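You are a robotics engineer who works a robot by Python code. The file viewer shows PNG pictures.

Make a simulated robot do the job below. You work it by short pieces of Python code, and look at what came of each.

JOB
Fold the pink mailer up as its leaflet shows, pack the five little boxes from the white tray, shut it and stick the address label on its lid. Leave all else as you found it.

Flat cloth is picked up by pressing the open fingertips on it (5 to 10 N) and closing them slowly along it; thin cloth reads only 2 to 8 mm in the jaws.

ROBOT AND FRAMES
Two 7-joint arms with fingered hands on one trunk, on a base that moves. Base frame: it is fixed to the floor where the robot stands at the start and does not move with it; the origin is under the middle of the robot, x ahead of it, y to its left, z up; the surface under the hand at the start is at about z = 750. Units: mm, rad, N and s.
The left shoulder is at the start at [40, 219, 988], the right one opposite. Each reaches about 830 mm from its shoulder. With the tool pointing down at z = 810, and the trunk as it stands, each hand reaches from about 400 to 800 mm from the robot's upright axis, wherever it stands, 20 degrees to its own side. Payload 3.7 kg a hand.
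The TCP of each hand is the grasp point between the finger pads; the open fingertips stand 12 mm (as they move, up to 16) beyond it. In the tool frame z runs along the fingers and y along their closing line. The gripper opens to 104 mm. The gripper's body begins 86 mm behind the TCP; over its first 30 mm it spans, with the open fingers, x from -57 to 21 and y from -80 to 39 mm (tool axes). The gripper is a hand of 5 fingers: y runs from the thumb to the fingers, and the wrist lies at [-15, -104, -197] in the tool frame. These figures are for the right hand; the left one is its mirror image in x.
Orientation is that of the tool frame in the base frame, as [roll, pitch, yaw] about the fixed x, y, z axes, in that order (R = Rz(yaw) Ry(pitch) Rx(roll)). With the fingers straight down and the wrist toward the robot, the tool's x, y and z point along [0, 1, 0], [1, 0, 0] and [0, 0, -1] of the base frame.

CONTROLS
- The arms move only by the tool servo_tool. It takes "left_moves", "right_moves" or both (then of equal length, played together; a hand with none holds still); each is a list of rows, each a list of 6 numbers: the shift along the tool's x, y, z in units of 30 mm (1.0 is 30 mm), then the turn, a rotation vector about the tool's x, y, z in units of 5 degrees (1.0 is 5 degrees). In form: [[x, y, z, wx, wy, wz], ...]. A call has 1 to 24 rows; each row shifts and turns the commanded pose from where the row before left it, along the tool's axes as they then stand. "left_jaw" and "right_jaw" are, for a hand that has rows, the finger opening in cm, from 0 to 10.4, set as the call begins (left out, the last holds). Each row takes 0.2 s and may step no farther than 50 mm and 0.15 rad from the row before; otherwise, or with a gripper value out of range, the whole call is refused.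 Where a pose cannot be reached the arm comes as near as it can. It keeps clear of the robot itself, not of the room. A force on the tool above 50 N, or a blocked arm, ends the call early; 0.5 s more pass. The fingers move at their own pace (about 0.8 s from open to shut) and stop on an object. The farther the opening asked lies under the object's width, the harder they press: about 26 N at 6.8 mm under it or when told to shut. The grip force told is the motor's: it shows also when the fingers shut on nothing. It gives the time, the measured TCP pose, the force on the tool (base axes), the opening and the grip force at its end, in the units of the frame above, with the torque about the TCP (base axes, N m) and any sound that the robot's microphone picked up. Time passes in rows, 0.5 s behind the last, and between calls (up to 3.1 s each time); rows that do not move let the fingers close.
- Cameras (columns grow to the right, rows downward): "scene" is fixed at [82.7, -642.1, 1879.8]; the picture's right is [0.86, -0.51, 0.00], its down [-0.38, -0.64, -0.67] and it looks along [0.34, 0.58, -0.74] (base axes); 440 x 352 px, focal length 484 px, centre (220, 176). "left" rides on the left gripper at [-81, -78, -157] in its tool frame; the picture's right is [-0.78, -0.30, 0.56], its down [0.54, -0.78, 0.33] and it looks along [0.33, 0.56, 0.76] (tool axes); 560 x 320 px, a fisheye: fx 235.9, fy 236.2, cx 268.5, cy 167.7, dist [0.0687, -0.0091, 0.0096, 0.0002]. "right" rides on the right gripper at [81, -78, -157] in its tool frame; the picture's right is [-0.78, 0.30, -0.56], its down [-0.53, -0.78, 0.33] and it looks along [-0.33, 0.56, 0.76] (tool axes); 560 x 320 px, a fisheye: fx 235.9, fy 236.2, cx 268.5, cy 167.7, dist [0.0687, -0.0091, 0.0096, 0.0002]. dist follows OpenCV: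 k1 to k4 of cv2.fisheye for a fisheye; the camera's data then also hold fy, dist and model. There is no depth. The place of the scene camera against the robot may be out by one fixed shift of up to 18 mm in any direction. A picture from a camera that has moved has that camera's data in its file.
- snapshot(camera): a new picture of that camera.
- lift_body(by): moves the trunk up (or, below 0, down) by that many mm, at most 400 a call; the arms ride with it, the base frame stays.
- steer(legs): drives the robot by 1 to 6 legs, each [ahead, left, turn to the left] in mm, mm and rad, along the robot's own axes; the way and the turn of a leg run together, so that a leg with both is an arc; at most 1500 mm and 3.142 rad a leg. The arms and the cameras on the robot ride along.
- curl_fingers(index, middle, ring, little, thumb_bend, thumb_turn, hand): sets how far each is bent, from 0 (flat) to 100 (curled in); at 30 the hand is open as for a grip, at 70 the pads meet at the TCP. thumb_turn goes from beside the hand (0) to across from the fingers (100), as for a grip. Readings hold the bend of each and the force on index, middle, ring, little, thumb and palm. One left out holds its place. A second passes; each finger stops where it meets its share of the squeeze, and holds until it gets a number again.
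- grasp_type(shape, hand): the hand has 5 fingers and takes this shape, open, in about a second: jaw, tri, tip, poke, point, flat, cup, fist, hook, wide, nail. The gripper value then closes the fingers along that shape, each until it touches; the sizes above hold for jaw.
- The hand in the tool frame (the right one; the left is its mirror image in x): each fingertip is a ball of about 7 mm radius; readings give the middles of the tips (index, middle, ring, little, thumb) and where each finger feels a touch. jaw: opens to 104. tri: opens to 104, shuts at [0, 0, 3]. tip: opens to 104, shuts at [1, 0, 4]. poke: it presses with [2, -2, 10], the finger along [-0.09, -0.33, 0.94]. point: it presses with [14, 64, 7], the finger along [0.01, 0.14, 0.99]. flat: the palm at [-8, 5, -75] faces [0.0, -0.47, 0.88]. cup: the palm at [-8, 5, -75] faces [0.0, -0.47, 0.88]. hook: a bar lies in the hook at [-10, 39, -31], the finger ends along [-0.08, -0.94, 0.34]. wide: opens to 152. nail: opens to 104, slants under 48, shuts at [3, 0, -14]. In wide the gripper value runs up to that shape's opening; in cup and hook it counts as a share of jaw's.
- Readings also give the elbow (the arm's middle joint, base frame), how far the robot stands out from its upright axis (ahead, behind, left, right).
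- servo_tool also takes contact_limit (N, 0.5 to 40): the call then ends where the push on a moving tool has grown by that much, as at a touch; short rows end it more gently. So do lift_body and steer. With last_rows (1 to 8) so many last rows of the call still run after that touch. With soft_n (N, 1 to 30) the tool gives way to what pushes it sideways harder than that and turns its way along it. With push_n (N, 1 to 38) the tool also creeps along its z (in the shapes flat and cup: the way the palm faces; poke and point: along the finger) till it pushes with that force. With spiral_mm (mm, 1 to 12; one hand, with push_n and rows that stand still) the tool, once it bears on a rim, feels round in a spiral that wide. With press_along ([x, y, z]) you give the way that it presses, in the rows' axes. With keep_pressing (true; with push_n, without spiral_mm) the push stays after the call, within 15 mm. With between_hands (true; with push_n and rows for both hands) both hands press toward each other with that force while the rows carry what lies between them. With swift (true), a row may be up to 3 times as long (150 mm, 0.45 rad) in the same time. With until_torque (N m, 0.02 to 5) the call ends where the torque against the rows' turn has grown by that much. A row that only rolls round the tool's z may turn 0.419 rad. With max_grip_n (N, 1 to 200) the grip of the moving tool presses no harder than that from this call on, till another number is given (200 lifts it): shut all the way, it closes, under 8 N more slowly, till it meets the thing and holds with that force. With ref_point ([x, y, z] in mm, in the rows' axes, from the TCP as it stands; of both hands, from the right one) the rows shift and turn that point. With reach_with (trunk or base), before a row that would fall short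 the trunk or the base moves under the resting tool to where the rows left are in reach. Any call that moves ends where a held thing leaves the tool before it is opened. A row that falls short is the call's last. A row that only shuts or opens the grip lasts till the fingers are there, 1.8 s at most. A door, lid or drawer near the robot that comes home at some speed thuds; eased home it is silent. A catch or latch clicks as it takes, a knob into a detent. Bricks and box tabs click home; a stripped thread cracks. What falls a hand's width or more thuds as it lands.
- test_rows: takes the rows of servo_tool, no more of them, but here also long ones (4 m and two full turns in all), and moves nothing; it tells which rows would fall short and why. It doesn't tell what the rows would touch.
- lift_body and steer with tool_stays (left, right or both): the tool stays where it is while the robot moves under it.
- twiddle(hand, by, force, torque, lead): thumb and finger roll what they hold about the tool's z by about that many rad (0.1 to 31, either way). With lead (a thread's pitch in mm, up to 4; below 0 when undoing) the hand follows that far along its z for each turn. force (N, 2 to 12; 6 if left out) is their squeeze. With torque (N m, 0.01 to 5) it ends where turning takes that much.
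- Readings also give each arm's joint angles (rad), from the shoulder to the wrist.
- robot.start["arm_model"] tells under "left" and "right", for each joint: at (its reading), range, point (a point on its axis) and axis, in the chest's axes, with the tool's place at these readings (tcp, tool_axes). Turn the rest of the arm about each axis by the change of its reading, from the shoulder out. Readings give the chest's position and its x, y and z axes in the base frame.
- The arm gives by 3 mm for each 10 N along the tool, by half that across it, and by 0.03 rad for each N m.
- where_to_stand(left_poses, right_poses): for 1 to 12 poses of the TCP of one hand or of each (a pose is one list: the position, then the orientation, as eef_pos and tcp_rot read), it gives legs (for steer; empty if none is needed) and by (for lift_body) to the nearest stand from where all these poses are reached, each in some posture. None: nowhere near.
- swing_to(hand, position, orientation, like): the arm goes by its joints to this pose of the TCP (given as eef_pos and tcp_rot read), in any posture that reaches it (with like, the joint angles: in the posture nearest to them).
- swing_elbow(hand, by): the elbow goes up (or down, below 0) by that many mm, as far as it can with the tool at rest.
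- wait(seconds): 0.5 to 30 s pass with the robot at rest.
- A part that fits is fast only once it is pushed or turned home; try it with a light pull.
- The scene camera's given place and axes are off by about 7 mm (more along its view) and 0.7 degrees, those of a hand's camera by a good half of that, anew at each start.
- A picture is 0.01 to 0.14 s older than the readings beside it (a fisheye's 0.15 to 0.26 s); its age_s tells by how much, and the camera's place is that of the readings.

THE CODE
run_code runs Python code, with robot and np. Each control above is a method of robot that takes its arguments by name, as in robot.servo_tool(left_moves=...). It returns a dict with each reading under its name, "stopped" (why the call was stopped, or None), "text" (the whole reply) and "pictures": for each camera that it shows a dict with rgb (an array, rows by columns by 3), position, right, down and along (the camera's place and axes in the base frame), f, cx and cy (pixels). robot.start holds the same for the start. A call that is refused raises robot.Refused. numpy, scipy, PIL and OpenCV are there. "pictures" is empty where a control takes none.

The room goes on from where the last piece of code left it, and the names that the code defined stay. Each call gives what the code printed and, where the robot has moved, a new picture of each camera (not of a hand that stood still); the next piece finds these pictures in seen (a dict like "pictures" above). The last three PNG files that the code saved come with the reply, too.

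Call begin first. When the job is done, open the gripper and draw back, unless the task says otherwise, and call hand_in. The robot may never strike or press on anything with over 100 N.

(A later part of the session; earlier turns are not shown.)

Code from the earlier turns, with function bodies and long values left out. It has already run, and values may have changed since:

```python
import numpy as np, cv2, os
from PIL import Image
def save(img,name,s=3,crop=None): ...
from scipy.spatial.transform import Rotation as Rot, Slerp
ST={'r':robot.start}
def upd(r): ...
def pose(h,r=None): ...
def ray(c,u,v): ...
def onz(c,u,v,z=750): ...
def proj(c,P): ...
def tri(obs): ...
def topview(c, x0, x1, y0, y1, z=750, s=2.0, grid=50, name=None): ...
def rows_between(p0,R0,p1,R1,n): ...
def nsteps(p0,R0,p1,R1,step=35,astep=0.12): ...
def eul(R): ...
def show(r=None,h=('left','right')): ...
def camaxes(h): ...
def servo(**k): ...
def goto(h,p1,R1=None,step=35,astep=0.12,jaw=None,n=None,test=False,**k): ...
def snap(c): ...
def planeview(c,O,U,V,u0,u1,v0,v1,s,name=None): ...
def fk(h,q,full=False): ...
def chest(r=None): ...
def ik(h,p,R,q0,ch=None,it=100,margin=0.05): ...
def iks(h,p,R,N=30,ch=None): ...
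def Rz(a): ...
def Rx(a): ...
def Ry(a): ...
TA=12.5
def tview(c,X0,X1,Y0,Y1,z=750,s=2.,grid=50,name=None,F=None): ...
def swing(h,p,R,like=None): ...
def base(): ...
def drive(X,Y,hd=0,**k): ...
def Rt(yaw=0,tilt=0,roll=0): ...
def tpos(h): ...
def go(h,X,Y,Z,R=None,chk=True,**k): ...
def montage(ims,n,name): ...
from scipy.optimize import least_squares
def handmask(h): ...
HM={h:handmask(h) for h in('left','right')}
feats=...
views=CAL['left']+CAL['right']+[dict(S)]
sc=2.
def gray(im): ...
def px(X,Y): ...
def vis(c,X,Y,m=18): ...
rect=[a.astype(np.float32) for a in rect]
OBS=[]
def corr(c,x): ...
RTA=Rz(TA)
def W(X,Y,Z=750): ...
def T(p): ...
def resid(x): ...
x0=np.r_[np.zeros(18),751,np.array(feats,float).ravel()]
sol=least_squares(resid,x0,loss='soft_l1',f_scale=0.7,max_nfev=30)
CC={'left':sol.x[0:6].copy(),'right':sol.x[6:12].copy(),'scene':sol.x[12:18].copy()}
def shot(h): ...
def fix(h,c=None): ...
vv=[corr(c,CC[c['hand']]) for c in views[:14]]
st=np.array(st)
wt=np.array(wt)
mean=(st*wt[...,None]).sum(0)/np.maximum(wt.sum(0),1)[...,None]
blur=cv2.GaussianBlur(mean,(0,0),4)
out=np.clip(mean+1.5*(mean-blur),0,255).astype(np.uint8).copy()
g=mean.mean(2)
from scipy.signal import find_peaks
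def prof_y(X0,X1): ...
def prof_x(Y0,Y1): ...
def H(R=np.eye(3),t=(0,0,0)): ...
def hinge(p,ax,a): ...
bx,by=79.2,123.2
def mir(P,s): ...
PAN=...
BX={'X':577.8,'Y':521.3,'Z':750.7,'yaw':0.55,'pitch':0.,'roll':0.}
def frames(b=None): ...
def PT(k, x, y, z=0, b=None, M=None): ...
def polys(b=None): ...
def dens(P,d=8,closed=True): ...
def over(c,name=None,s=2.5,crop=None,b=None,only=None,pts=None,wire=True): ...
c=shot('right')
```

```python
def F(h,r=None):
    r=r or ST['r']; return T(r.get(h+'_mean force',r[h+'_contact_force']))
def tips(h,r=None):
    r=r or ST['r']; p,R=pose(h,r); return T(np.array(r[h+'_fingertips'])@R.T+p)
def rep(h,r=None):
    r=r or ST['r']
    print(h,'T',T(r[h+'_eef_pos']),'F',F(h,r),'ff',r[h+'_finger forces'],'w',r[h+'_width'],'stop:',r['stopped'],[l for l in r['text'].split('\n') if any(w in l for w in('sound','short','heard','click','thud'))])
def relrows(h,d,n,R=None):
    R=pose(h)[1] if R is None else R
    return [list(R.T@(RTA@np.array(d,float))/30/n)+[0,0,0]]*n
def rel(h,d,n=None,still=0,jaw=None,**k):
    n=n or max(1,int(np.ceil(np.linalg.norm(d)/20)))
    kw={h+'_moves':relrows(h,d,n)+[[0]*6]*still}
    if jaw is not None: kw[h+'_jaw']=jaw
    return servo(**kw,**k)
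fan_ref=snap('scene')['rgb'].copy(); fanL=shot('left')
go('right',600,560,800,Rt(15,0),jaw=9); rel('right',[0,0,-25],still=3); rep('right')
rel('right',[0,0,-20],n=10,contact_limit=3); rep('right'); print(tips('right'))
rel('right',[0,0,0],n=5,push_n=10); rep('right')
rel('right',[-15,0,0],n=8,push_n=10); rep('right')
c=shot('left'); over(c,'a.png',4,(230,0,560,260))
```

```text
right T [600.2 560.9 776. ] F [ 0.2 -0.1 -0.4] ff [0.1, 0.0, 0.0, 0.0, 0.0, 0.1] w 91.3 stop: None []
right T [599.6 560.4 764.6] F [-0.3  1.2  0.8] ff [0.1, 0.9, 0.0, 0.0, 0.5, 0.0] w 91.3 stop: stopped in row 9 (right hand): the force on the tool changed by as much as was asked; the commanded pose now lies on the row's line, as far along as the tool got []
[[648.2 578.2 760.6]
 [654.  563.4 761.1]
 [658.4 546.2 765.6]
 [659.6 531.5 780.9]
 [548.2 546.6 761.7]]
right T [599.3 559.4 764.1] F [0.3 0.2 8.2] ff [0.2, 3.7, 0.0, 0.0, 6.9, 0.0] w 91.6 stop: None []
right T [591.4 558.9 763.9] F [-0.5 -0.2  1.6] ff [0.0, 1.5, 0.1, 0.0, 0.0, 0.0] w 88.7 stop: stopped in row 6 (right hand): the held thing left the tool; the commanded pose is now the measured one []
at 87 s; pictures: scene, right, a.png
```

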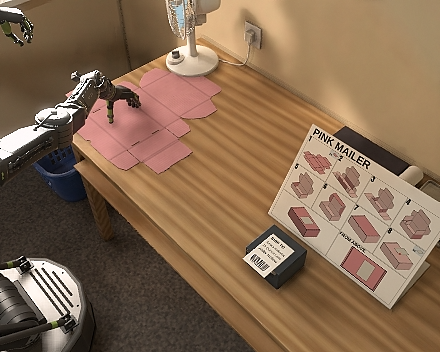

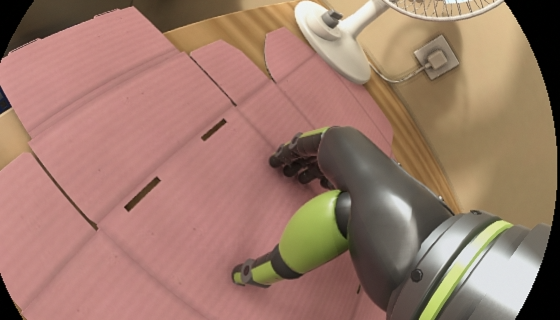

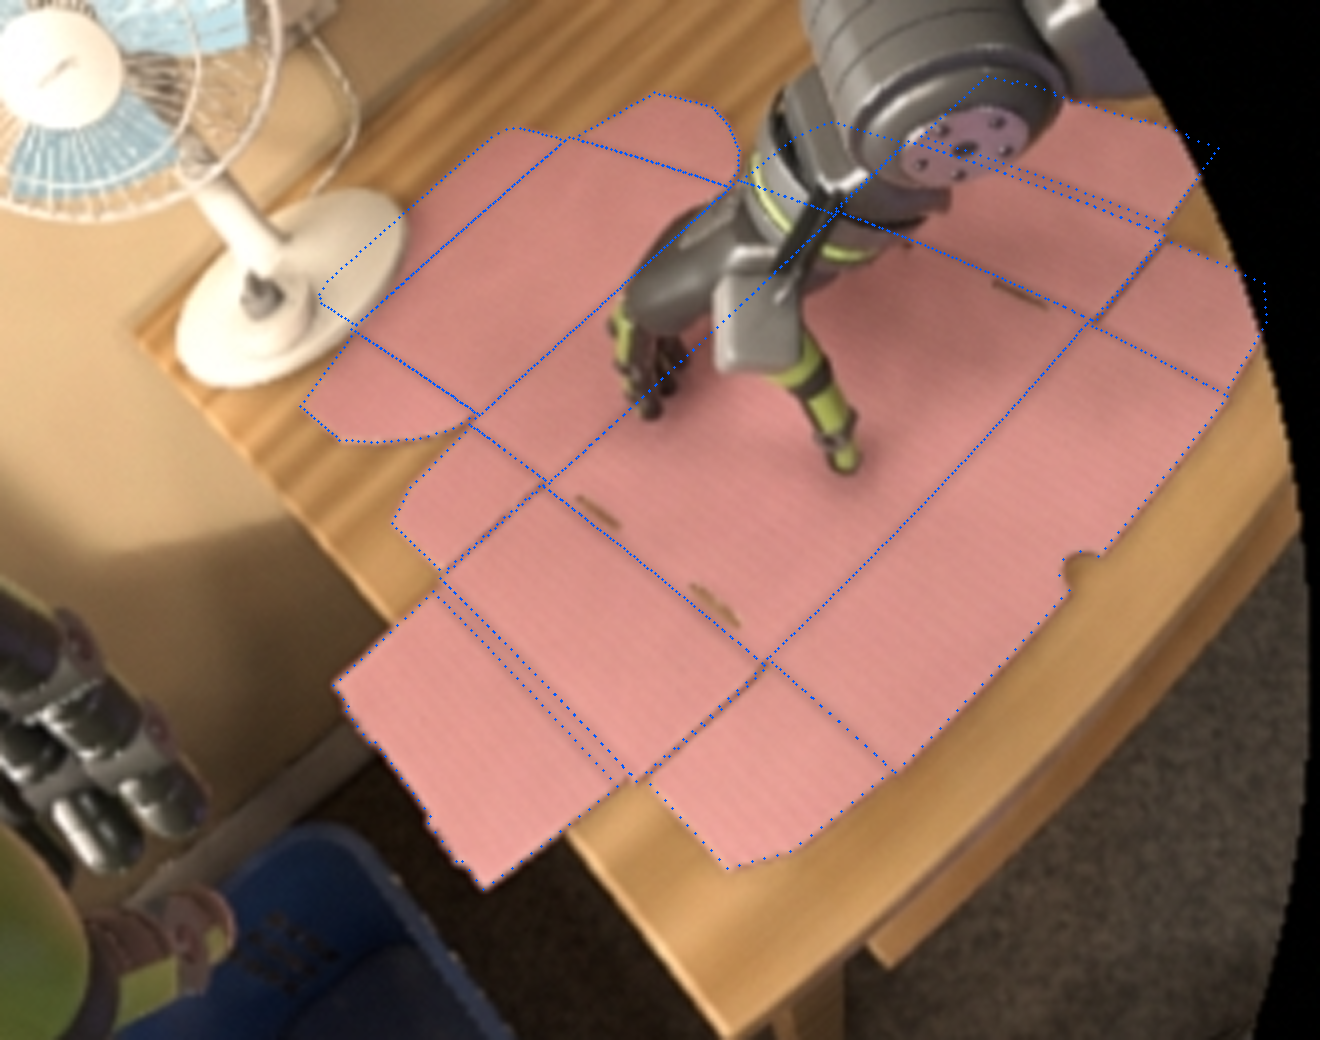

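```python
TPL=mean.copy() # flat template: rows X=970-r/2.4, cols Y=820-c/2.4, blank at B0
B0=dict(BX)
def flatfit(c,b=None,feats_=None,rng=14,verbose=True,upd_=True):
    b=b or BX; M=frames(b)['base']; M0=frames(B0)['base']; src=[];dst=[]
    fs=feats_ or [(41,117),(-41,117),(41,-117),(-41,-117)]
    for x,y in fs:
        def patch(n):
            g=(np.arange(-n*2,n*2)+.5)/2; xx,yy=np.meshgrid(x-g,y-g,indexing='ij')
            return np.stack([xx,yy,0*xx+.7,1+0*xx],-1)
        P0=patch(24)@M0.T
        tpl=cv2.remap(TPL.mean(2).astype(np.float32),((820-P0[...,1])*2.4-.5).astype(np.float32),((970-P0[...,0])*2.4-.5).astype(np.float32),cv2.INTER_LINEAR)
        P1=(patch(24+rng)@M.T)[...,:3]@RTA.T; uv=proj(c,P1).astype(np.float32)
        u,v=proj(c,RTA@(M@[x,y,0,1])[:3]); Hh,Ww=c['rgb'].shape[:2]
        if not(10<u<Ww-10 and 10<v<Hh-10): continue
        win=cv2.remap(c['rgb'].mean(2).astype(np.float32),uv[...,0],uv[...,1],cv2.INTER_CUBIC)
        res=cv2.matchTemplate(win,tpl,cv2.TM_CCOEFF_NORMED); _,mx,_,(mu,mv)=cv2.minMaxLoc(res)
        if mx<0.68: continue
        src.append((x,y)); dst.append((M@[x-(mv-2*rng)/2,y-(mu-2*rng)/2,0,1])[:2])
    if len(src)<2: print('flatfit: too few',len(src)); return None
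    src=np.array(src,float);dst=np.array(dst); a=src-src.mean(0); d=dst-dst.mean(0)
    th=np.arctan2((a[:,0]*d[:,1]-a[:,1]*d[:,0]).sum(),(a*d).sum()); R2=Rz(np.degrees(th))[:2,:2]; t=dst.mean(0)-R2@src.mean(0)
    if verbose: print('fit n',len(src),'XY',t,'yaw %.2f'%np.degrees(th),'res %.1f'%np.abs(src@R2.T+t-dst).max())
    if upd_: b.update(X=t[0],Y=t[1],yaw=np.degrees(th))
    return t,np.degrees(th)
FL=[(41,117),(-41,117),(41,-117),(-41,-117),(-148,0),(80,198),(-80,198),(80,-198),(-80,-198),(154,116),(154,-116),(80,122),(-80,122),(80,-122),(-80,-122)]
flatfit(shot('right'),feats_=FL); flatfit(shot('left'),feats_=FL)
rel('right',[0,0,25])
r=upd(robot.grasp_type(shape='poke',hand='right')); print(r['right_fingertips'],r['right_bend'])
go('right',600,560,790,Rt(15,0))
rel('right',[0,0,-35],n=15,contact_limit=3); rep('right'); print(tips('right'))
rel('right',[0,0,0],n=5,push_n=10); rep('right')
rel('right',[-12,0,0],n=6,push_n=10); rep('right'); print(ST['r']['right_fingertips'])
flatfit(shot('right'),feats_=FL)
save(shot('left')['rgb'],'a.png',4,(230,0,560,260))
```

```text
fit n 6 XY [577.4 521.4] yaw 0.61 res 1.0
fit n 11 XY [577.  522.1] yaw 0.59 res 1.8
[[1.6, 6.9, 5.0], [-9.6, -3.8, -44.6], [-24.8, -7.3, -52.7], [-38.2, -7.8, -56.3], [10.7, 0.8, -39.1]] [66.0, 92.0, 93.0, 93.0, 100.0, 94.0]
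right T [598.1 563.3 764.4] F [-0.5 -0.2  0.7] ff [0.1, 0.0, 0.0, 0.0, 0.1, 0.0] w 0.0 stop: stopped in row 15 (right hand): the force on the tool changed by as much as was asked; the commanded pose now lies on the row's line, as far along as the tool got []
[[597.4 566.4 761.5]
 [597.2 553.5 811. ]
 [597.6 537.  819.3]
 [600.2 525.  825.7]
 [593.1 568.5 804.7]]
right T [597.6 561.5 763.4] F [1.7 1.  8.2] ff [9.3, 0.0, 0.0, 0.1, 0.0, 0.0] w 0.0 stop: None []
right T [587.  560.9 763. ] F [2.8 0.5 5.5] ff [5.7, 0.0, 0.0, 0.0, 0.0, 0.1] w 0.0 stop: None []
[[3.0, -2.5, 2.5], [-9.0, -3.3, -46.7], [-25.0, -7.2, -55.1], [-37.2, -7.8, -61.5], [6.5, -3.3, -40.3]]
fit n 6 XY [574.1 519.8] yaw 0.68 res 1.4
at 97 s; pictures: scene, right, a.png
```

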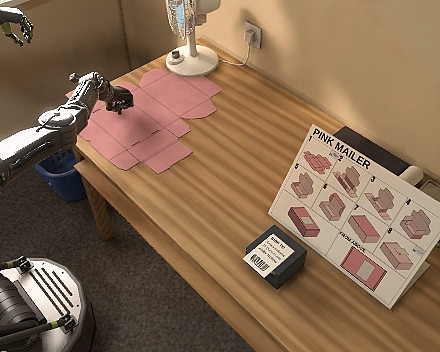

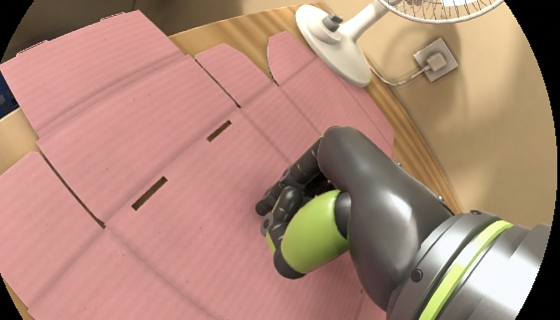

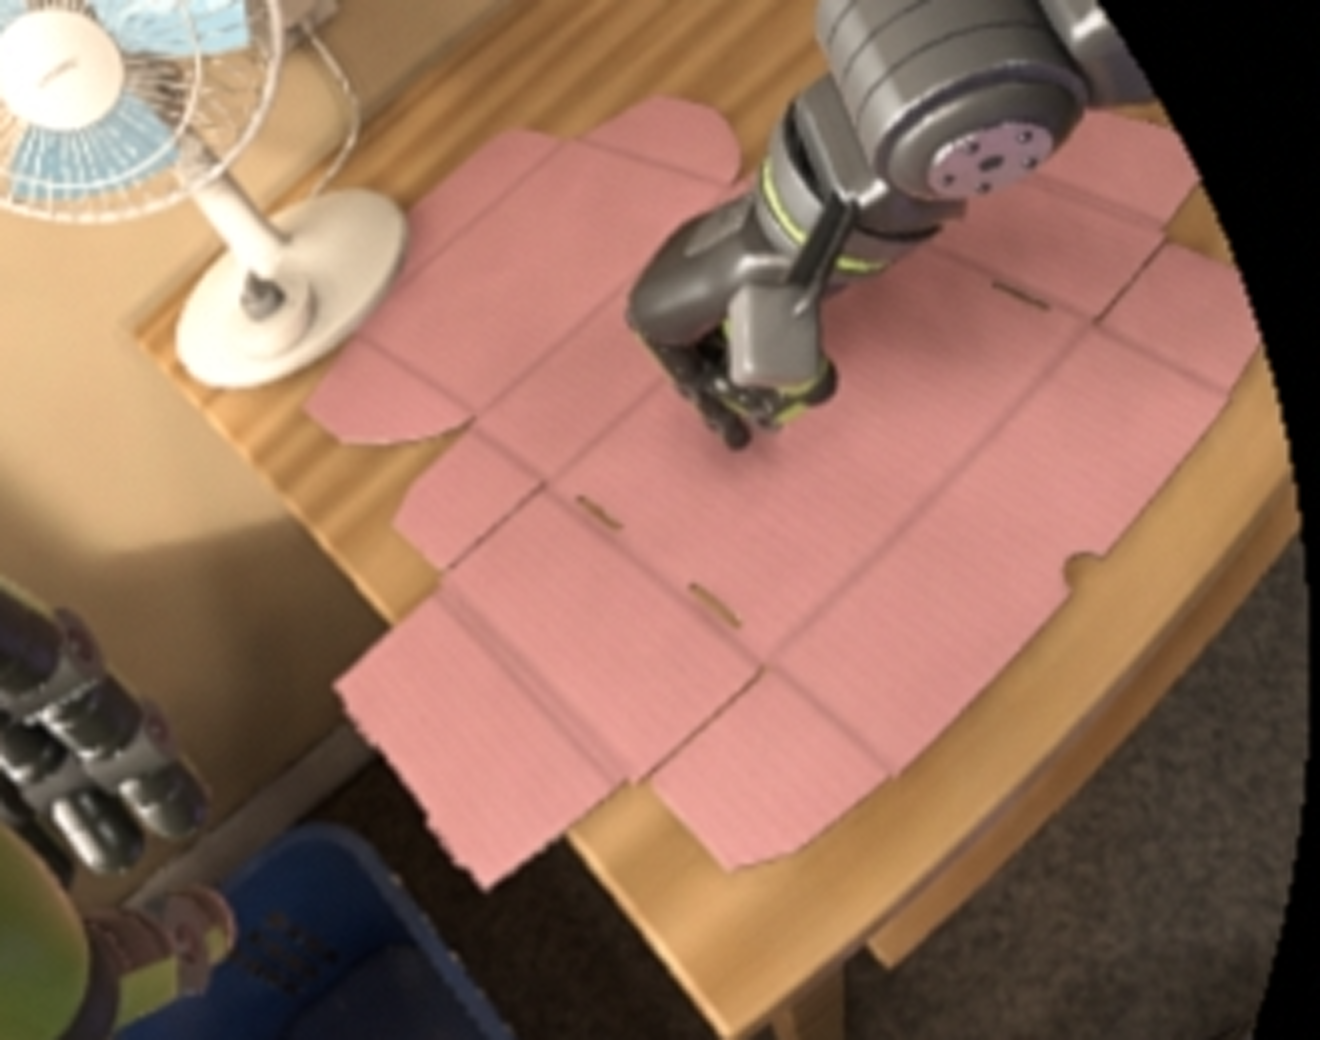

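```python
def fanshift():
    a=fan_ref[0:80,160:225].mean(2).astype(np.float32); b=snap('scene')['rgb'][0:80,160:225].mean(2).astype(np.float32)
    t=a[40:66,8:56]; res=cv2.matchTemplate(b,t,cv2.TM_CCOEFF_NORMED); _,mx,_,(u,v)=cv2.minMaxLoc(res)
    du=0.5*(res[v,u-1]-res[v,u+1])/(res[v,u-1]-2*mx+res[v,u+1]); dv=0.5*(res[v-1,u]-res[v+1,u])/(res[v-1,u]-2*mx+res[v+1,u])
    print('fan shift px %.2f %.2f (1px~4mm) q %.2f'%(u-8+du,v-40+dv,mx))
rel('right',[-25,0,0],n=12,push_n=10); rep('right'); print(tips('right')[0])
BX['X']-=15
flatfit(shot('right'),feats_=FL); fanshift()
save(shot('left')['rgb'],'a.png',4,(230,0,560,260))
```

```text
right T [560.4 562.2 763.4] F [2.2 0.1 6.1] ff [6.0, 0.0, 0.0, 0.0, 0.0, 0.0] w 0.0 stop: None []
[558.8 564.7 760.9]
fit n 4 XY [572.6 519.9] yaw 0.46 res 0.4
fan shift px -0.01 -0.00 (1px~4mm) q 1.00
at 100 s; pictures: scene, right, a.png
```

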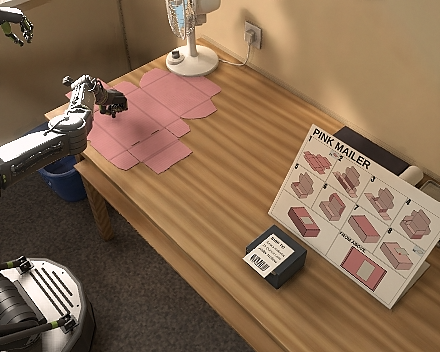

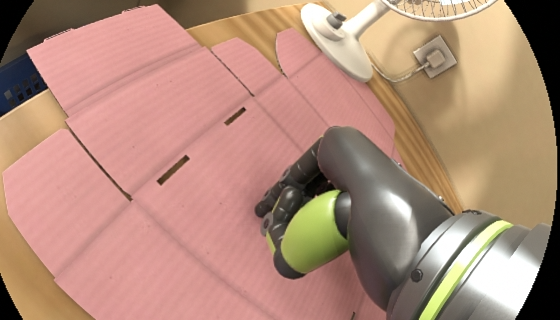

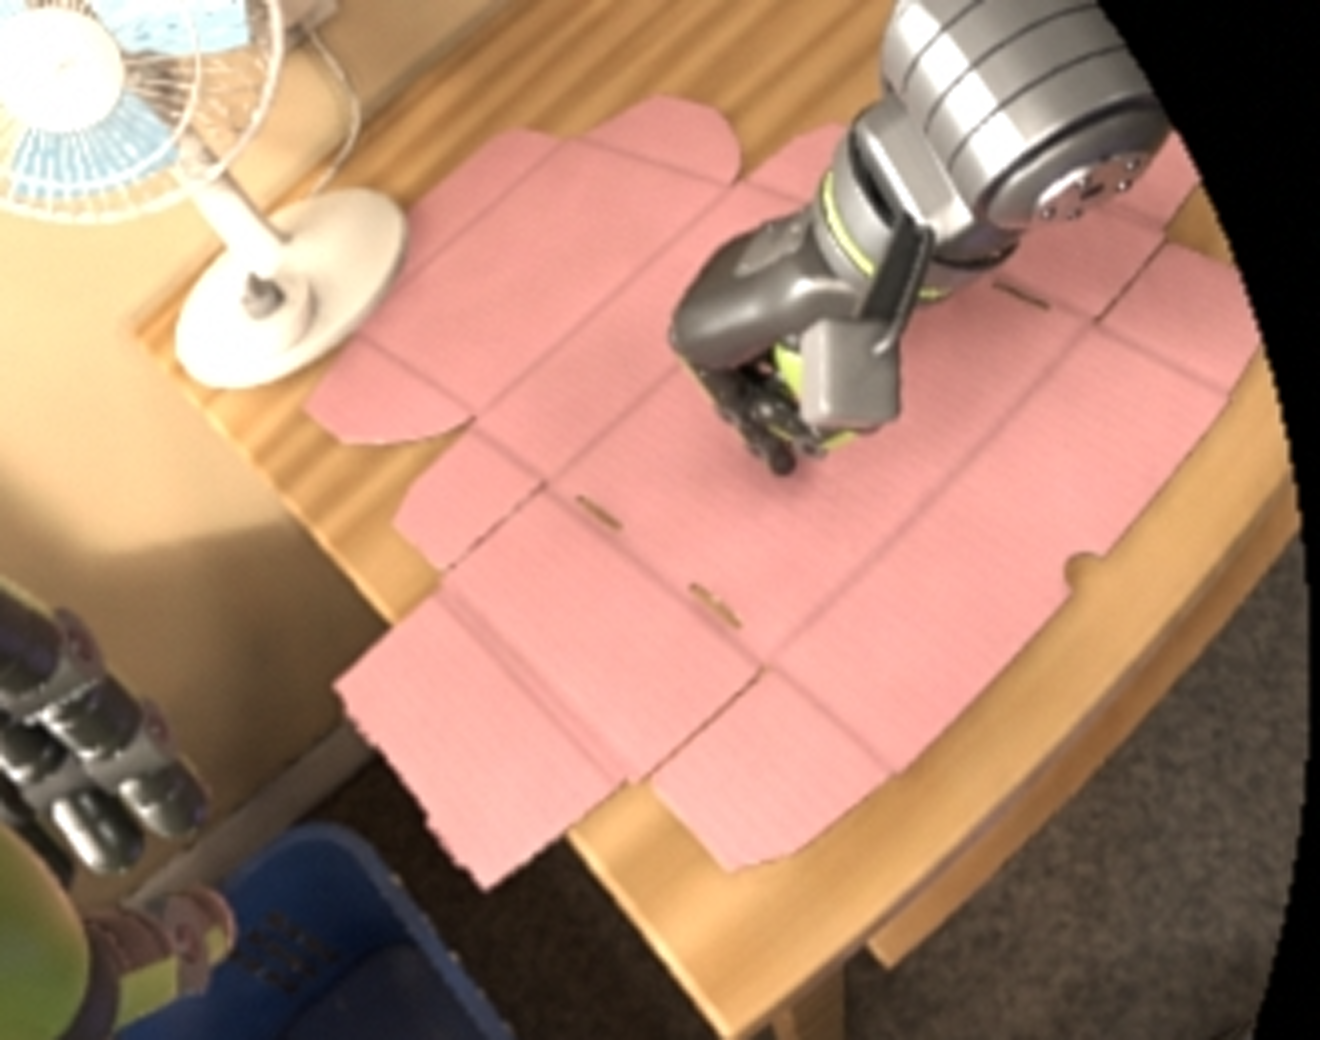

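```python
rel('right',[0,0,60])
go('right',520,420,900,Rt(0,0))
go('left',640,720,900,Rt(-45,5))
cl=shot('left'); print(T(cl['position']))
p,R=pose('right')
SH={}
ims=[]
def sideview(c,h,x=0):
    p,R=pose(h); im=planeview(c,p+R[:,0]*x,-R[:,1],-R[:,2],-130,130,-30,230,1.8).copy()
    for y in range(-120,130,20):
        for z in range(-220,30,20): cv2.circle(im,(int((130-y)*1.8),int((230+z)*1.8)),2 if y or z else 4,(0,0,255) if (y and z) else (255,0,0),-1)
    for t in ST['r'][h+'_fingertips']:
        cv2.circle(im,(int((130-t[1])*1.8),int((230+t[2])*1.8)),12,(255,255,0),1)
    return im
for s in ('point','flat','hook','nail','jaw'):
    r=upd(robot.grasp_type(shape=s,hand='right')); upd(robot.wait(seconds=0.5)); print(s,ST['r']['right_fingertips'],ST['r']['right_bend'])
    im=sideview(shot('left'),'right',5); cv2.putText(im,s,(5,20),0,0.7,(255,255,255),2); ims.append(im)
rel('right',[0,0,0],n=5,jaw=0); print(ST['r']['right_fingertips']); ims.append(sideview(shot('left'),'right',5))
montage(ims,3,'a.png')
```

```text
[ 519.6  721.  1044. ]
point [[14.1, 63.1, 0.4], [-10.2, -7.0, -56.6], [-24.7, -10.2, -61.9], [-37.9, -10.1, -66.5], [19.1, 30.4, -27.2]] [29.0, 100.0, 100.0, 100.0, 99.0, 87.0]
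flat [[11.5, 96.2, -24.1], [-11.0, 106.2, -18.5], [-32.9, 97.7, -24.1], [-54.6, 75.9, -36.0], [42.3, 55.9, -46.6]] [0.0, 0.0, 0.0, 0.0, 32.0, 0.0]
hook [[8.7, 33.4, -15.4], [-10.6, 36.9, -9.8], [-28.0, 32.0, -15.4], [-46.0, 21.4, -30.5], [48.6, 48.9, -40.7]] [59.0, 53.0, 57.0, 67.0, 73.0, 14.0]
nail [[0.6, 58.8, 1.6], [-9.2, -3.4, -46.8], [-25.0, -7.1, -55.1], [-36.3, -7.9, -61.7], [0.2, -59.9, 0.1]] [30.0, 93.0, 95.0, 96.0, 35.0, 97.0]
jaw [[5.5, 57.3, 3.3], [-10.9, 58.9, 3.2], [-26.7, 58.9, -0.4], [-42.7, 55.4, -19.1], [0.2, -59.9, 0.1]] [31.0, 30.0, 30.0, 31.0, 35.0, 97.0]
[[6.4, 44.3, 4.7], [-10.6, 0.5, 2.0], [-28.3, 21.2, -0.4], [-41.9, 23.0, -12.0], [2.7, 7.2, 0.1]]
at 122 s; pictures: scene, right, left, a.png
```

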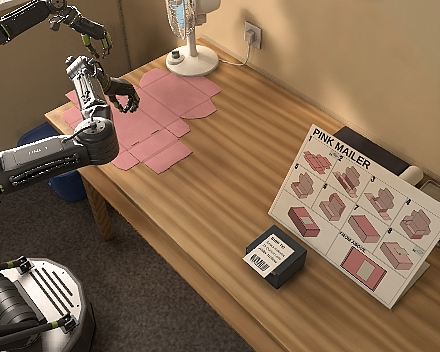

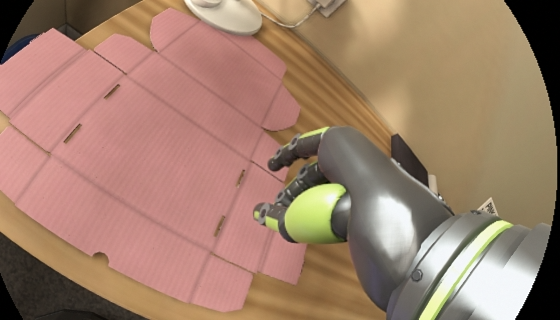

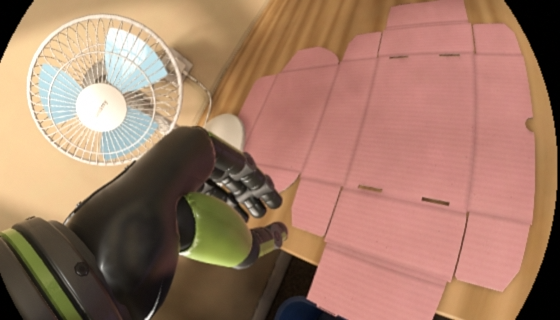

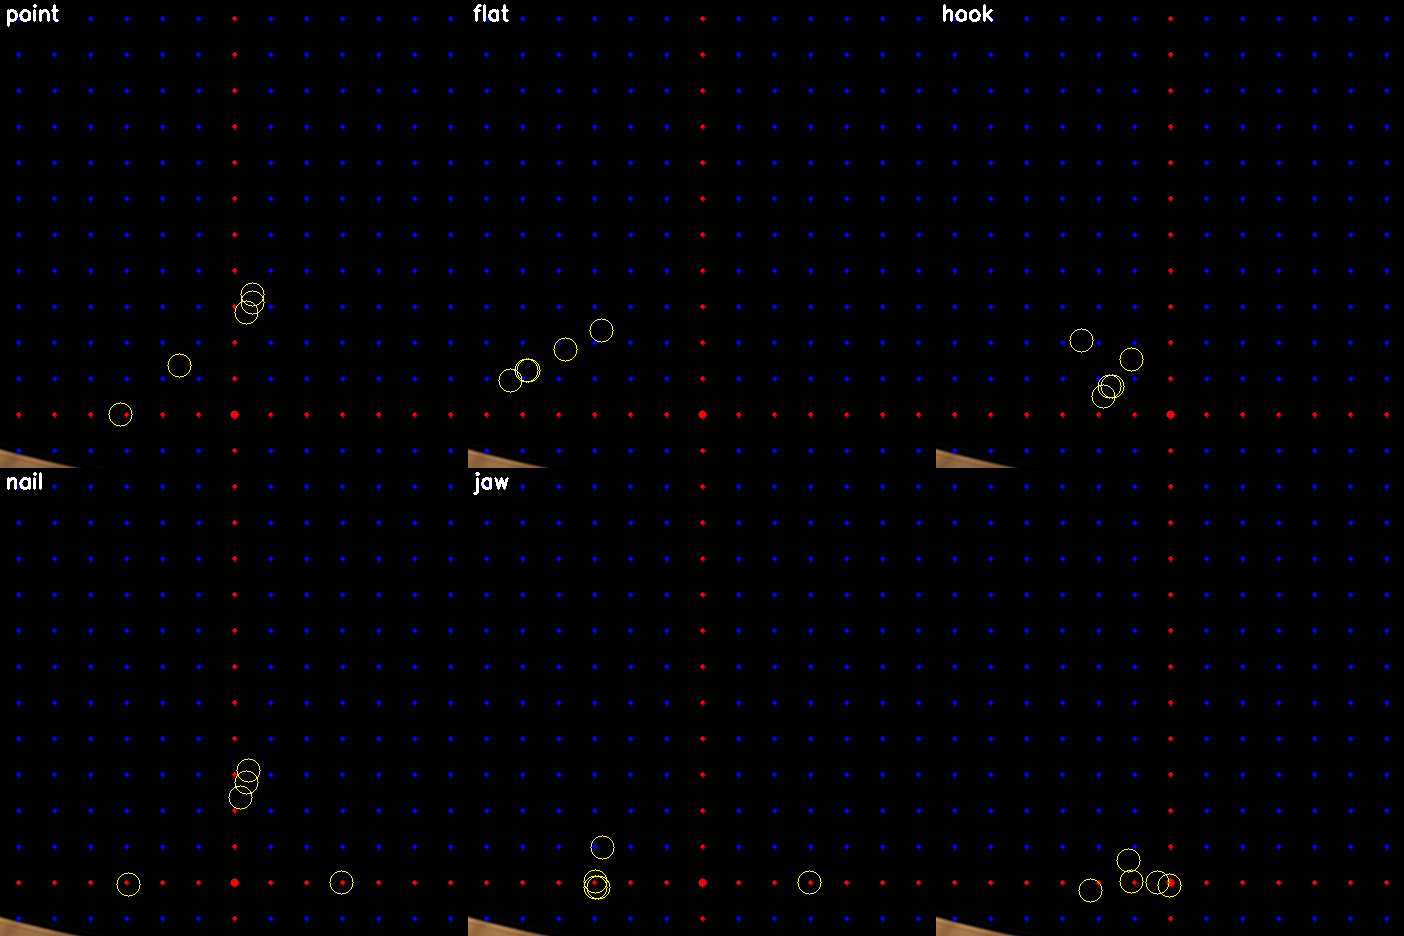

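```python
rel('right',[0,0,0],n=4,jaw=10.4); print(ST['r']['right_fingertips'])
go('left',560,640,1020,Rt(-30,0))
def Rax(z=None,y=None,x=None):  # tool orientation from axes given in the table frame (first given wins)
    if z is not None:
        z=np.array(z,float); z/=np.linalg.norm(z)
        if y is not None: y=np.array(y,float); y=y-z*(y@z); y/=np.linalg.norm(y); x=np.cross(y,z)
        else: x=np.array(x,float); x=x-z*(x@z); x/=np.linalg.norm(x); y=np.cross(z,x)
    else:
        y=np.array(y,float); y/=np.linalg.norm(y); x=np.array(x,float); x=x-y*(x@y); x/=np.linalg.norm(x); z=np.cross(x,y)
    return RTA@np.stack([x,y,z],1)
Rh=Rax(z=[0.4,1,0],x=[0,0,1])
go('right',560,540,900,Rh,test=True)
```

```text
[[6.2, 58.9, 3.0], [-11.0, 58.4, 3.5], [-28.4, 59.4, 0.3], [-43.0, 56.0, -18.5], [0.6, -59.3, 1.9]]
every row is in reach
right fingertips at the last pose, as now bent (base frame): [[488.0, 641.0, 903.0], [488.0, 642.0, 886.0], [488.0, 638.0, 869.0], [483.0, 620.0, 854.0], [372.0, 659.0, 897.0]]
at 131 s; pictures: scene, right, left
```

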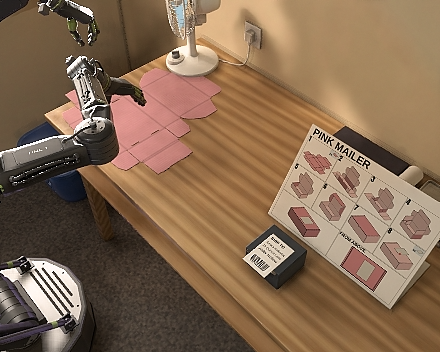

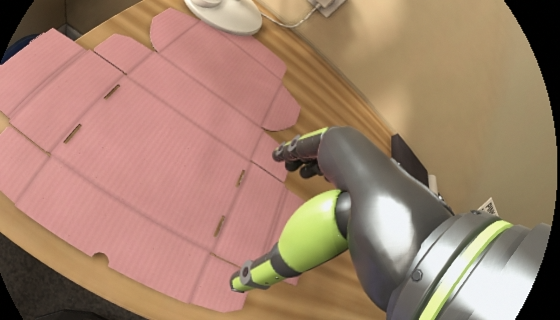

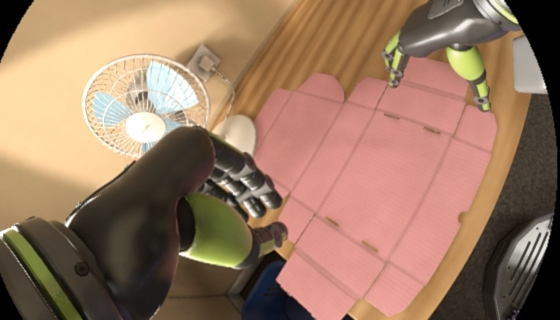

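```python
go('right',560,580,890,Rh)
ims=[]
for s in ('point','flat','hook','poke','jaw'):
    r=upd(robot.grasp_type(shape=s,hand='right')); upd(robot.wait(seconds=0.5))
    im=sideview(shot('left'),'right',8); cv2.putText(im,s,(5,20),0,0.7,(255,255,255),2); ims.append(im)
rel('right',[0,0,0],n=6,jaw=0.5); print(ST['r']['right_fingertips']); ims.append(sideview(shot('left'),'right',8))
montage(ims,3,'a.png')
```

```text
[[5.9, 9.4, 3.9], [-10.1, 10.1, 2.8], [-28.7, 10.0, 1.0], [-42.2, 12.3, -11.5], [-0.3, -10.9, 2.9]]
at 148 s; pictures: scene, right, a.png
```

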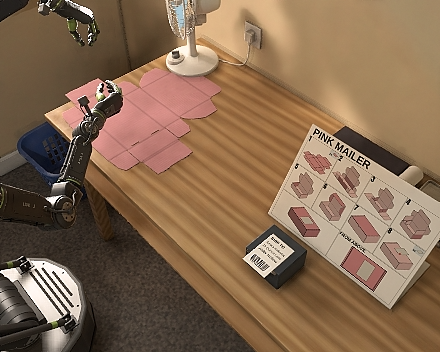

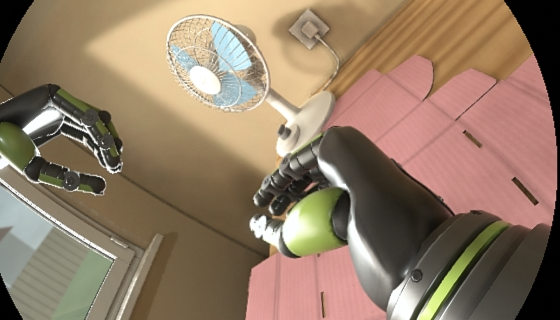

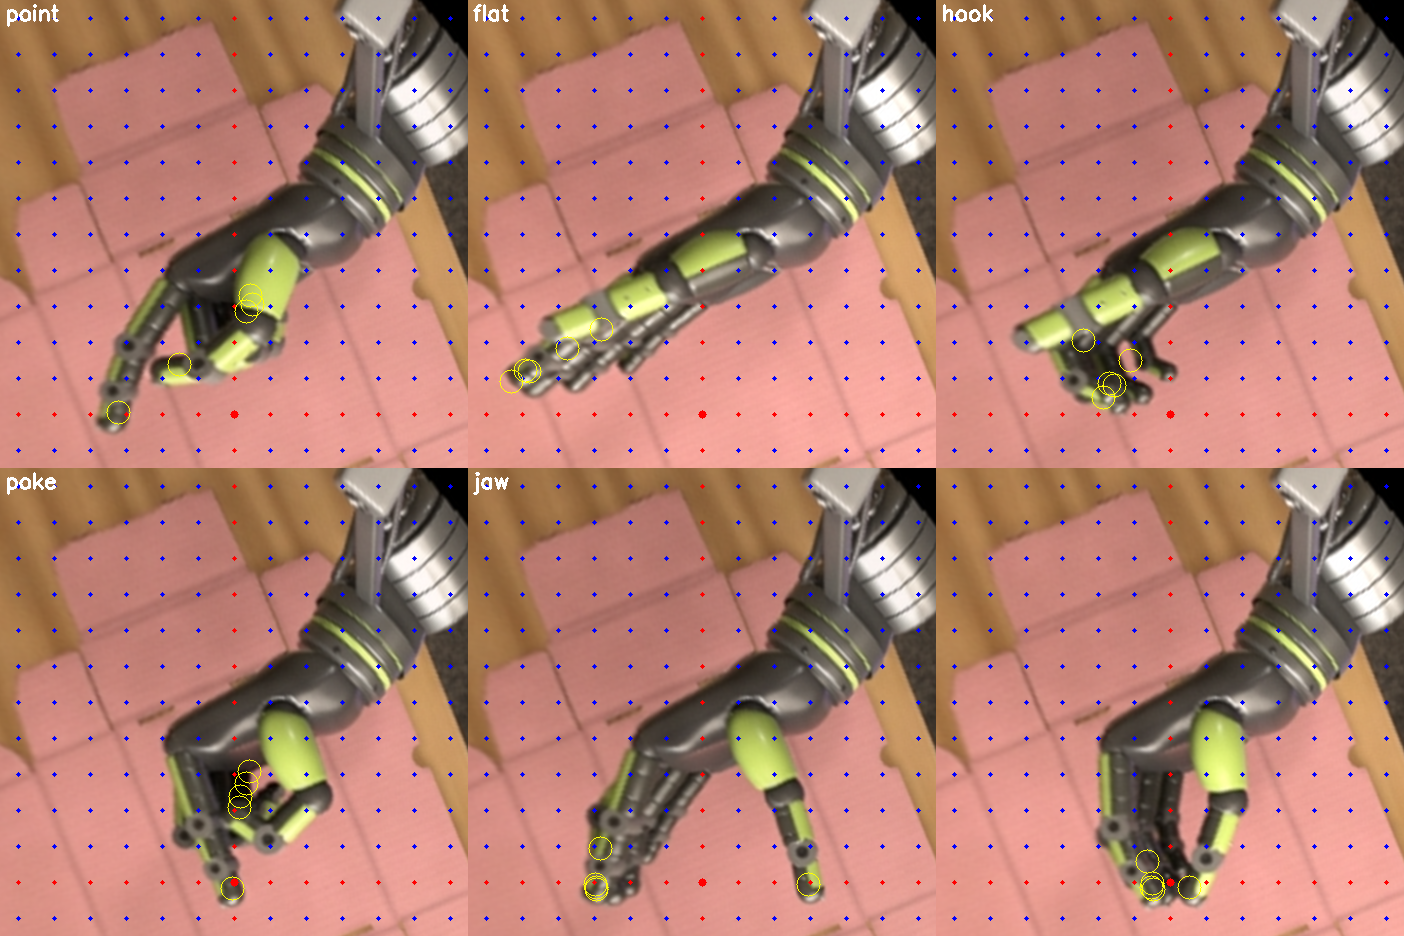

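```python
go('left',430,820,1000,Rt(-10,10))
go('right',560,540,850,Rt(10,0),jaw=10)
upd(robot.grasp_type(shape='flat',hand='right'))
r=upd(robot.curl_fingers(index=22,middle=20,ring=22,little=22,hand='right')); print(r['right_fingertips'],r['right_bend'],r['right_shape'])
go('right',560,560,780,Rt(10,0))
rel('right',[0,0,-30],n=15,contact_limit=3); rep('right'); print(tips('right'))
rel('right',[0,0,-4],n=3,still=3); rep('right'); print(tips('right'))
print(ST['r']['text'])
```

```text
[[7.1, 70.5, -3.0], [-11.2, 75.6, 0.4], [-28.8, 70.8, -3.8], [-49.0, 60.1, -20.7], [41.9, 56.6, -46.8]] [22.0, 20.0, 22.0, 23.0, 33.0, 11.0] fingers
right T [562.7 561.8 759. ] F [0.6 0.6 2.8] ff [0.0, 2.5, 0.0, 0.0, 0.1, 0.1] w 41.5 stop: stopped in row 13 (right hand): the force on the tool changed by as much as was asked; the commanded pose now lies on the row's line, as far along as the tool got []
[[629.7 582.  762.7]
 [639.7 563.8 758.7]
 [637.6 546.5 763.7]
 [629.7 524.4 780.8]
 [610.1 613.4 806.4]]
right T [561.  560.7 757.2] F [0.8 0.2 4.3] ff [0.0, 3.7, 0.0, 0.0, 0.0, 0.1] w 41.5 stop: None []
[[628.1 580.6 760.9]
 [639.  563.9 759.2]
 [635.8 545.  761.9]
 [629.1 523.5 779.4]
 [608.6 611.9 804.7]]
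time: 162.0
left_eef_pos: [244.0, 894.6, 999.4]
left_tcp_rot: [2.972, 0.001, 1.612]
left_contact_force: [-0.6, 0.3, 0.6]
left_mean force: [0.03, -0.07, -0.35]
left_wrist_torque: [0.0, 0.02, 0.03]
left_width: 10.0
left_finger_force: 0.1
left_shape: jaw
left_bend: [67.0, 66.0, 66.0, 66.0, 67.0, 100.0]
left_finger forces: [0.1, 0.0, 0.0, 0.1, 0.1, 0.0]
left_fingertips: [[-5.2, 11.4, 4.3], [11.3, 11.9, 3.9], [27.5, 12.4, 0.1], [41.6, 13.2, -12.1], [0.5, -12.6, 2.9]]
left_joint angles: [1.196, 1.428, -0.925, 1.943, 1.353, -1.072, 0.361]
left_elbow: [-169.3, 963.5, 1097.4]
right_eef_pos: [426.4, 668.8, 757.2]
right_tcp_rot: [3.129, 0.0, 1.969]
right_contact_force: [0.7, 0.7, 3.8]
right_mean force: [0.71, 0.37, 4.35]
right_wrist_torque: [0.09, -0.27, -0.03]
right_width: 41.5
right_finger_force: 1.9
right_shape: fingers
right_bend: [22.0, 19.0, 22.0, 23.0, 33.0, 15.0]
right_finger forces: [0.0, 3.7, 0.0, 0.0, 0.0, 0.1]
right_fingertips: [[7.6, 69.6, -2.8], [-10.8, 77.3, -1.0], [-28.8, 70.8, -3.8], [-48.7, 60.6, -21.4], [41.9, 56.6, -46.8]]
right_touch: [-, [-9.8, 82.1, 5.2], -, -, -]
right_joint angles: [1.279, -0.185, -1.625, 0.745, 0.81, -0.937, 1.018]
right_elbow: [205.8, 355.0, 1018.4]
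right joints allow a turn about the tool's z of: [0.349, -0.698]
trunk travel left (down, up): [-345.0, 126.0]
robot x, y, heading: [-155.5, 416.1, 0.22]
stands out: [709.0, 376.0, 601.0, 279.0]
chest position: [-152.5, 423.9, 1107.8]
chest axes: [[0.9761, 0.2172, -0.0016], [-0.2172, 0.9761, -0.0025], [0.001, 0.0028, 1.0]]
at 162 s; pictures: scene, right, left
```

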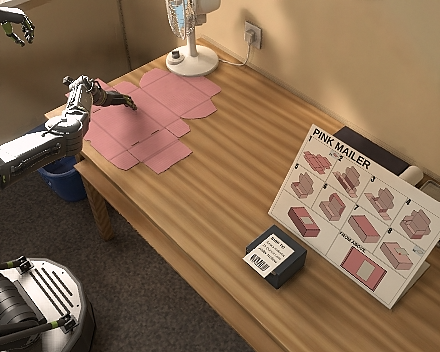

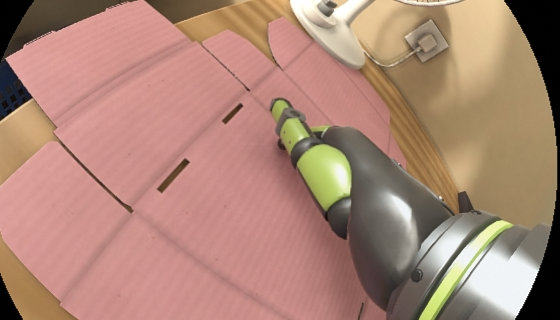

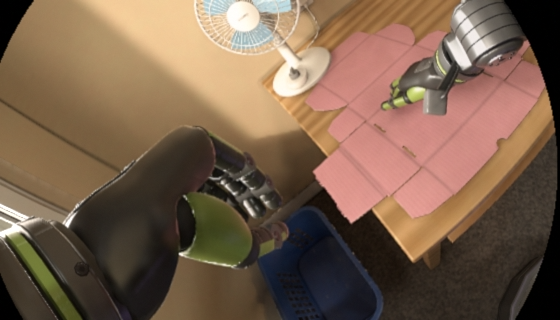

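```python
rel('right',[0,0,-7],n=3,still=3); rep('right'); print(tips('right')[:3])
for i in range(2):
    rel('right',[-12,0,0],n=5); rep('right'); print(tips('right')[:3])
    flatfit(shot('left'),feats_=FL); flatfit(shot('right'),feats_=FL)
fanshift()
```

```text
right T [563.9 562.8 756.8] F [-4.7 -1.6 13.1] ff [0.0, 14.5, 0.0, 0.1, 0.1, 0.0] w 41.5 stop: None []
[[630.8 582.8 762.4]
 [641.1 565.2 758.2]
 [638.5 547.2 763.6]]
right T [553.3 562.4 754.9] F [4.9 0.4 9.6] ff [0.0, 9.5, 0.0, 0.0, 0.0, 0.1] w 41.6 stop: None []
[[621.4 582.5 759.9]
 [633.2 565.9 758.3]
 [628.  546.8 760.9]]
fit n 9 XY [574.7 521.9] yaw 0.80 res 1.3
fit n 7 XY [576.8 521.2] yaw 0.86 res 0.7
right T [540.8 562.1 756. ] F [4.8 0.3 8.8] ff [0.0, 9.4, 0.0, 0.0, 0.2, 0.1] w 41.4 stop: None []
[[608.8 582.6 762.1]
 [620.2 565.6 759.2]
 [615.4 546.4 762. ]]
fit n 10 XY [574.  521.9] yaw 0.90 res 1.1
fit n 7 XY [575.4 521.6] yaw 0.95 res 0.3
fan shift px -0.01 -0.00 (1px~4mm) q 1.00
at 167 s; pictures: scene, right
```

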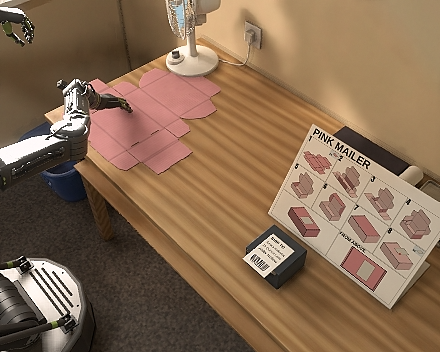

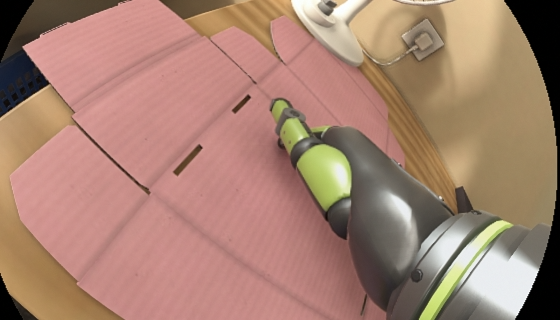

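```python
rel('right',[0,0,60])
upd(robot.grasp_type(shape='jaw',hand='right'))
go('right',520,400,880,Rt(30,0))
flatfit(shot('right'),feats_=FL)
def best(h,P_,R,N=12,n=1,ch=None):
    o=iks(h,W(*P_),R,N=N,ch=ch)
    return [(round(float(m),2),np.round(q,2).tolist(),np.round(T(el)).tolist()) for m,q,el in o[:n]]
for z in ([0.7,-0.7,0],[0.3,-0.95,0],[1,-0.1,0]):
    for y in ([0,0,1],[0,0,-1]):
        print(z,y,best('left',(530,785,751),Rax(z=z,y=y),n=2))
```

```text
fit n 12 XY [576.9 519.8] yaw 0.77 res 0.6
[0.7, -0.7, 0] [0, 0, 1] []
[0.7, -0.7, 0] [0, 0, -1] [(1.05, [0.97, 1.04, -1.51, 1.16, -0.47, 0.55, -1.58], [130.0, 927.0, 1008.0]), (1.02, [0.39, 0.73, -0.24, 1.16, -1.54, 0.99, -1.18], [92.0, 870.0, 892.0])]
[0.3, -0.95, 0] [0, 0, 1] []
[0.3, -0.95, 0] [0, 0, -1] []
[1, -0.1, 0] [0, 0, 1] [(0.48, [0.48, 0.45, -0.8, 0.52, 0.8, 1.4, 0.13], [129.0, 787.0, 854.0]), (0.48, [0.47, 0.1, 0.74, 0.51, -0.8, 1.4, 0.51], [137.0, 708.0, 833.0])]
[1, -0.1, 0] [0, 0, -1] [(0.87, [0.56, 1.0, -1.02, 1.63, 0.26, -0.52, -2.13], [90.0, 921.0, 956.0]), (0.83, [0.53, 0.99, -0.98, 1.63, 0.27, -0.53, -2.17], [87.0, 920.0, 951.0])]
at 171 s; pictures: scene, right
```

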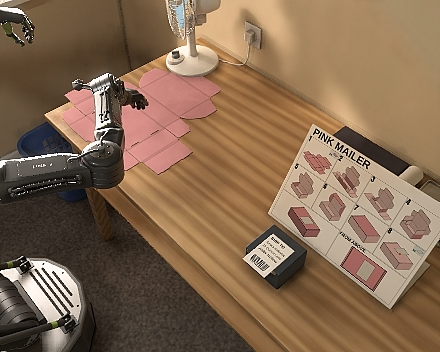

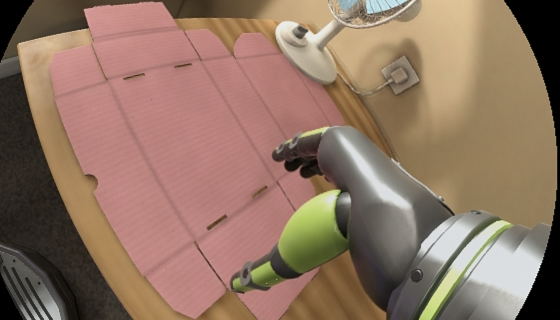

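```python
Rp=Rax(z=[0.64,-0.77,0],y=[0,0,-1]); zt=T(Rp[:,2])
print(best('left',(440,880,930),Rp,n=3))
upd(robot.grasp_type(shape='tri',hand='left'))
r=swing('left',W(440,880,930),Rp,[0.97, 1.04, -1.51, 1.5, -0.47, 0.55, -1.58]); print(r['left_joint angles'])
G=np.array([520,784,751.])
go('left',*(G-60*zt),Rp,jaw=4); rel('left',[0,0,0],n=3); rep('left'); print(tips('left')); print(ST['r']['left_fingertips'])
c=shot('left'); over(c,'a.png',2.5)
```

```text
[(1.04, [1.06, 1.51, -1.26, 1.44, -0.65, 0.96, -1.36], [18.0, 978.0, 1094.0]), (0.87, [0.14, 1.33, -0.08, 1.44, -0.99, 1.13, -1.17], [13.0, 970.0, 1032.0]), (0.25, [2.04, 0.42, 2.31, 1.44, -1.65, -1.53, 0.61], [243.0, 804.0, 1222.0])]
[1.042, 1.513, -1.25, 1.443, -0.649, 0.955, -1.356]
left T [481.3 830.8 751.4] F [-0.1 -0.3  0. ] ff [0.0, 0.1, 0.0, 0.0, 0.0, 0.1] w 39.2 stop: None []
[[490.7 833.8 724.6]
 [476.5 822.7 724.3]
 [426.8 857.2 758.5]
 [414.7 856.  759.4]
 [483.3 828.7 779.9]]
[[-9.2, 26.8, 3.6], [8.9, 27.1, 3.2], [25.4, -7.1, -55.0], [35.5, -8.0, -61.8], [-0.2, -28.5, 2.9]]
at 181 s; pictures: scene, left, a.png
```

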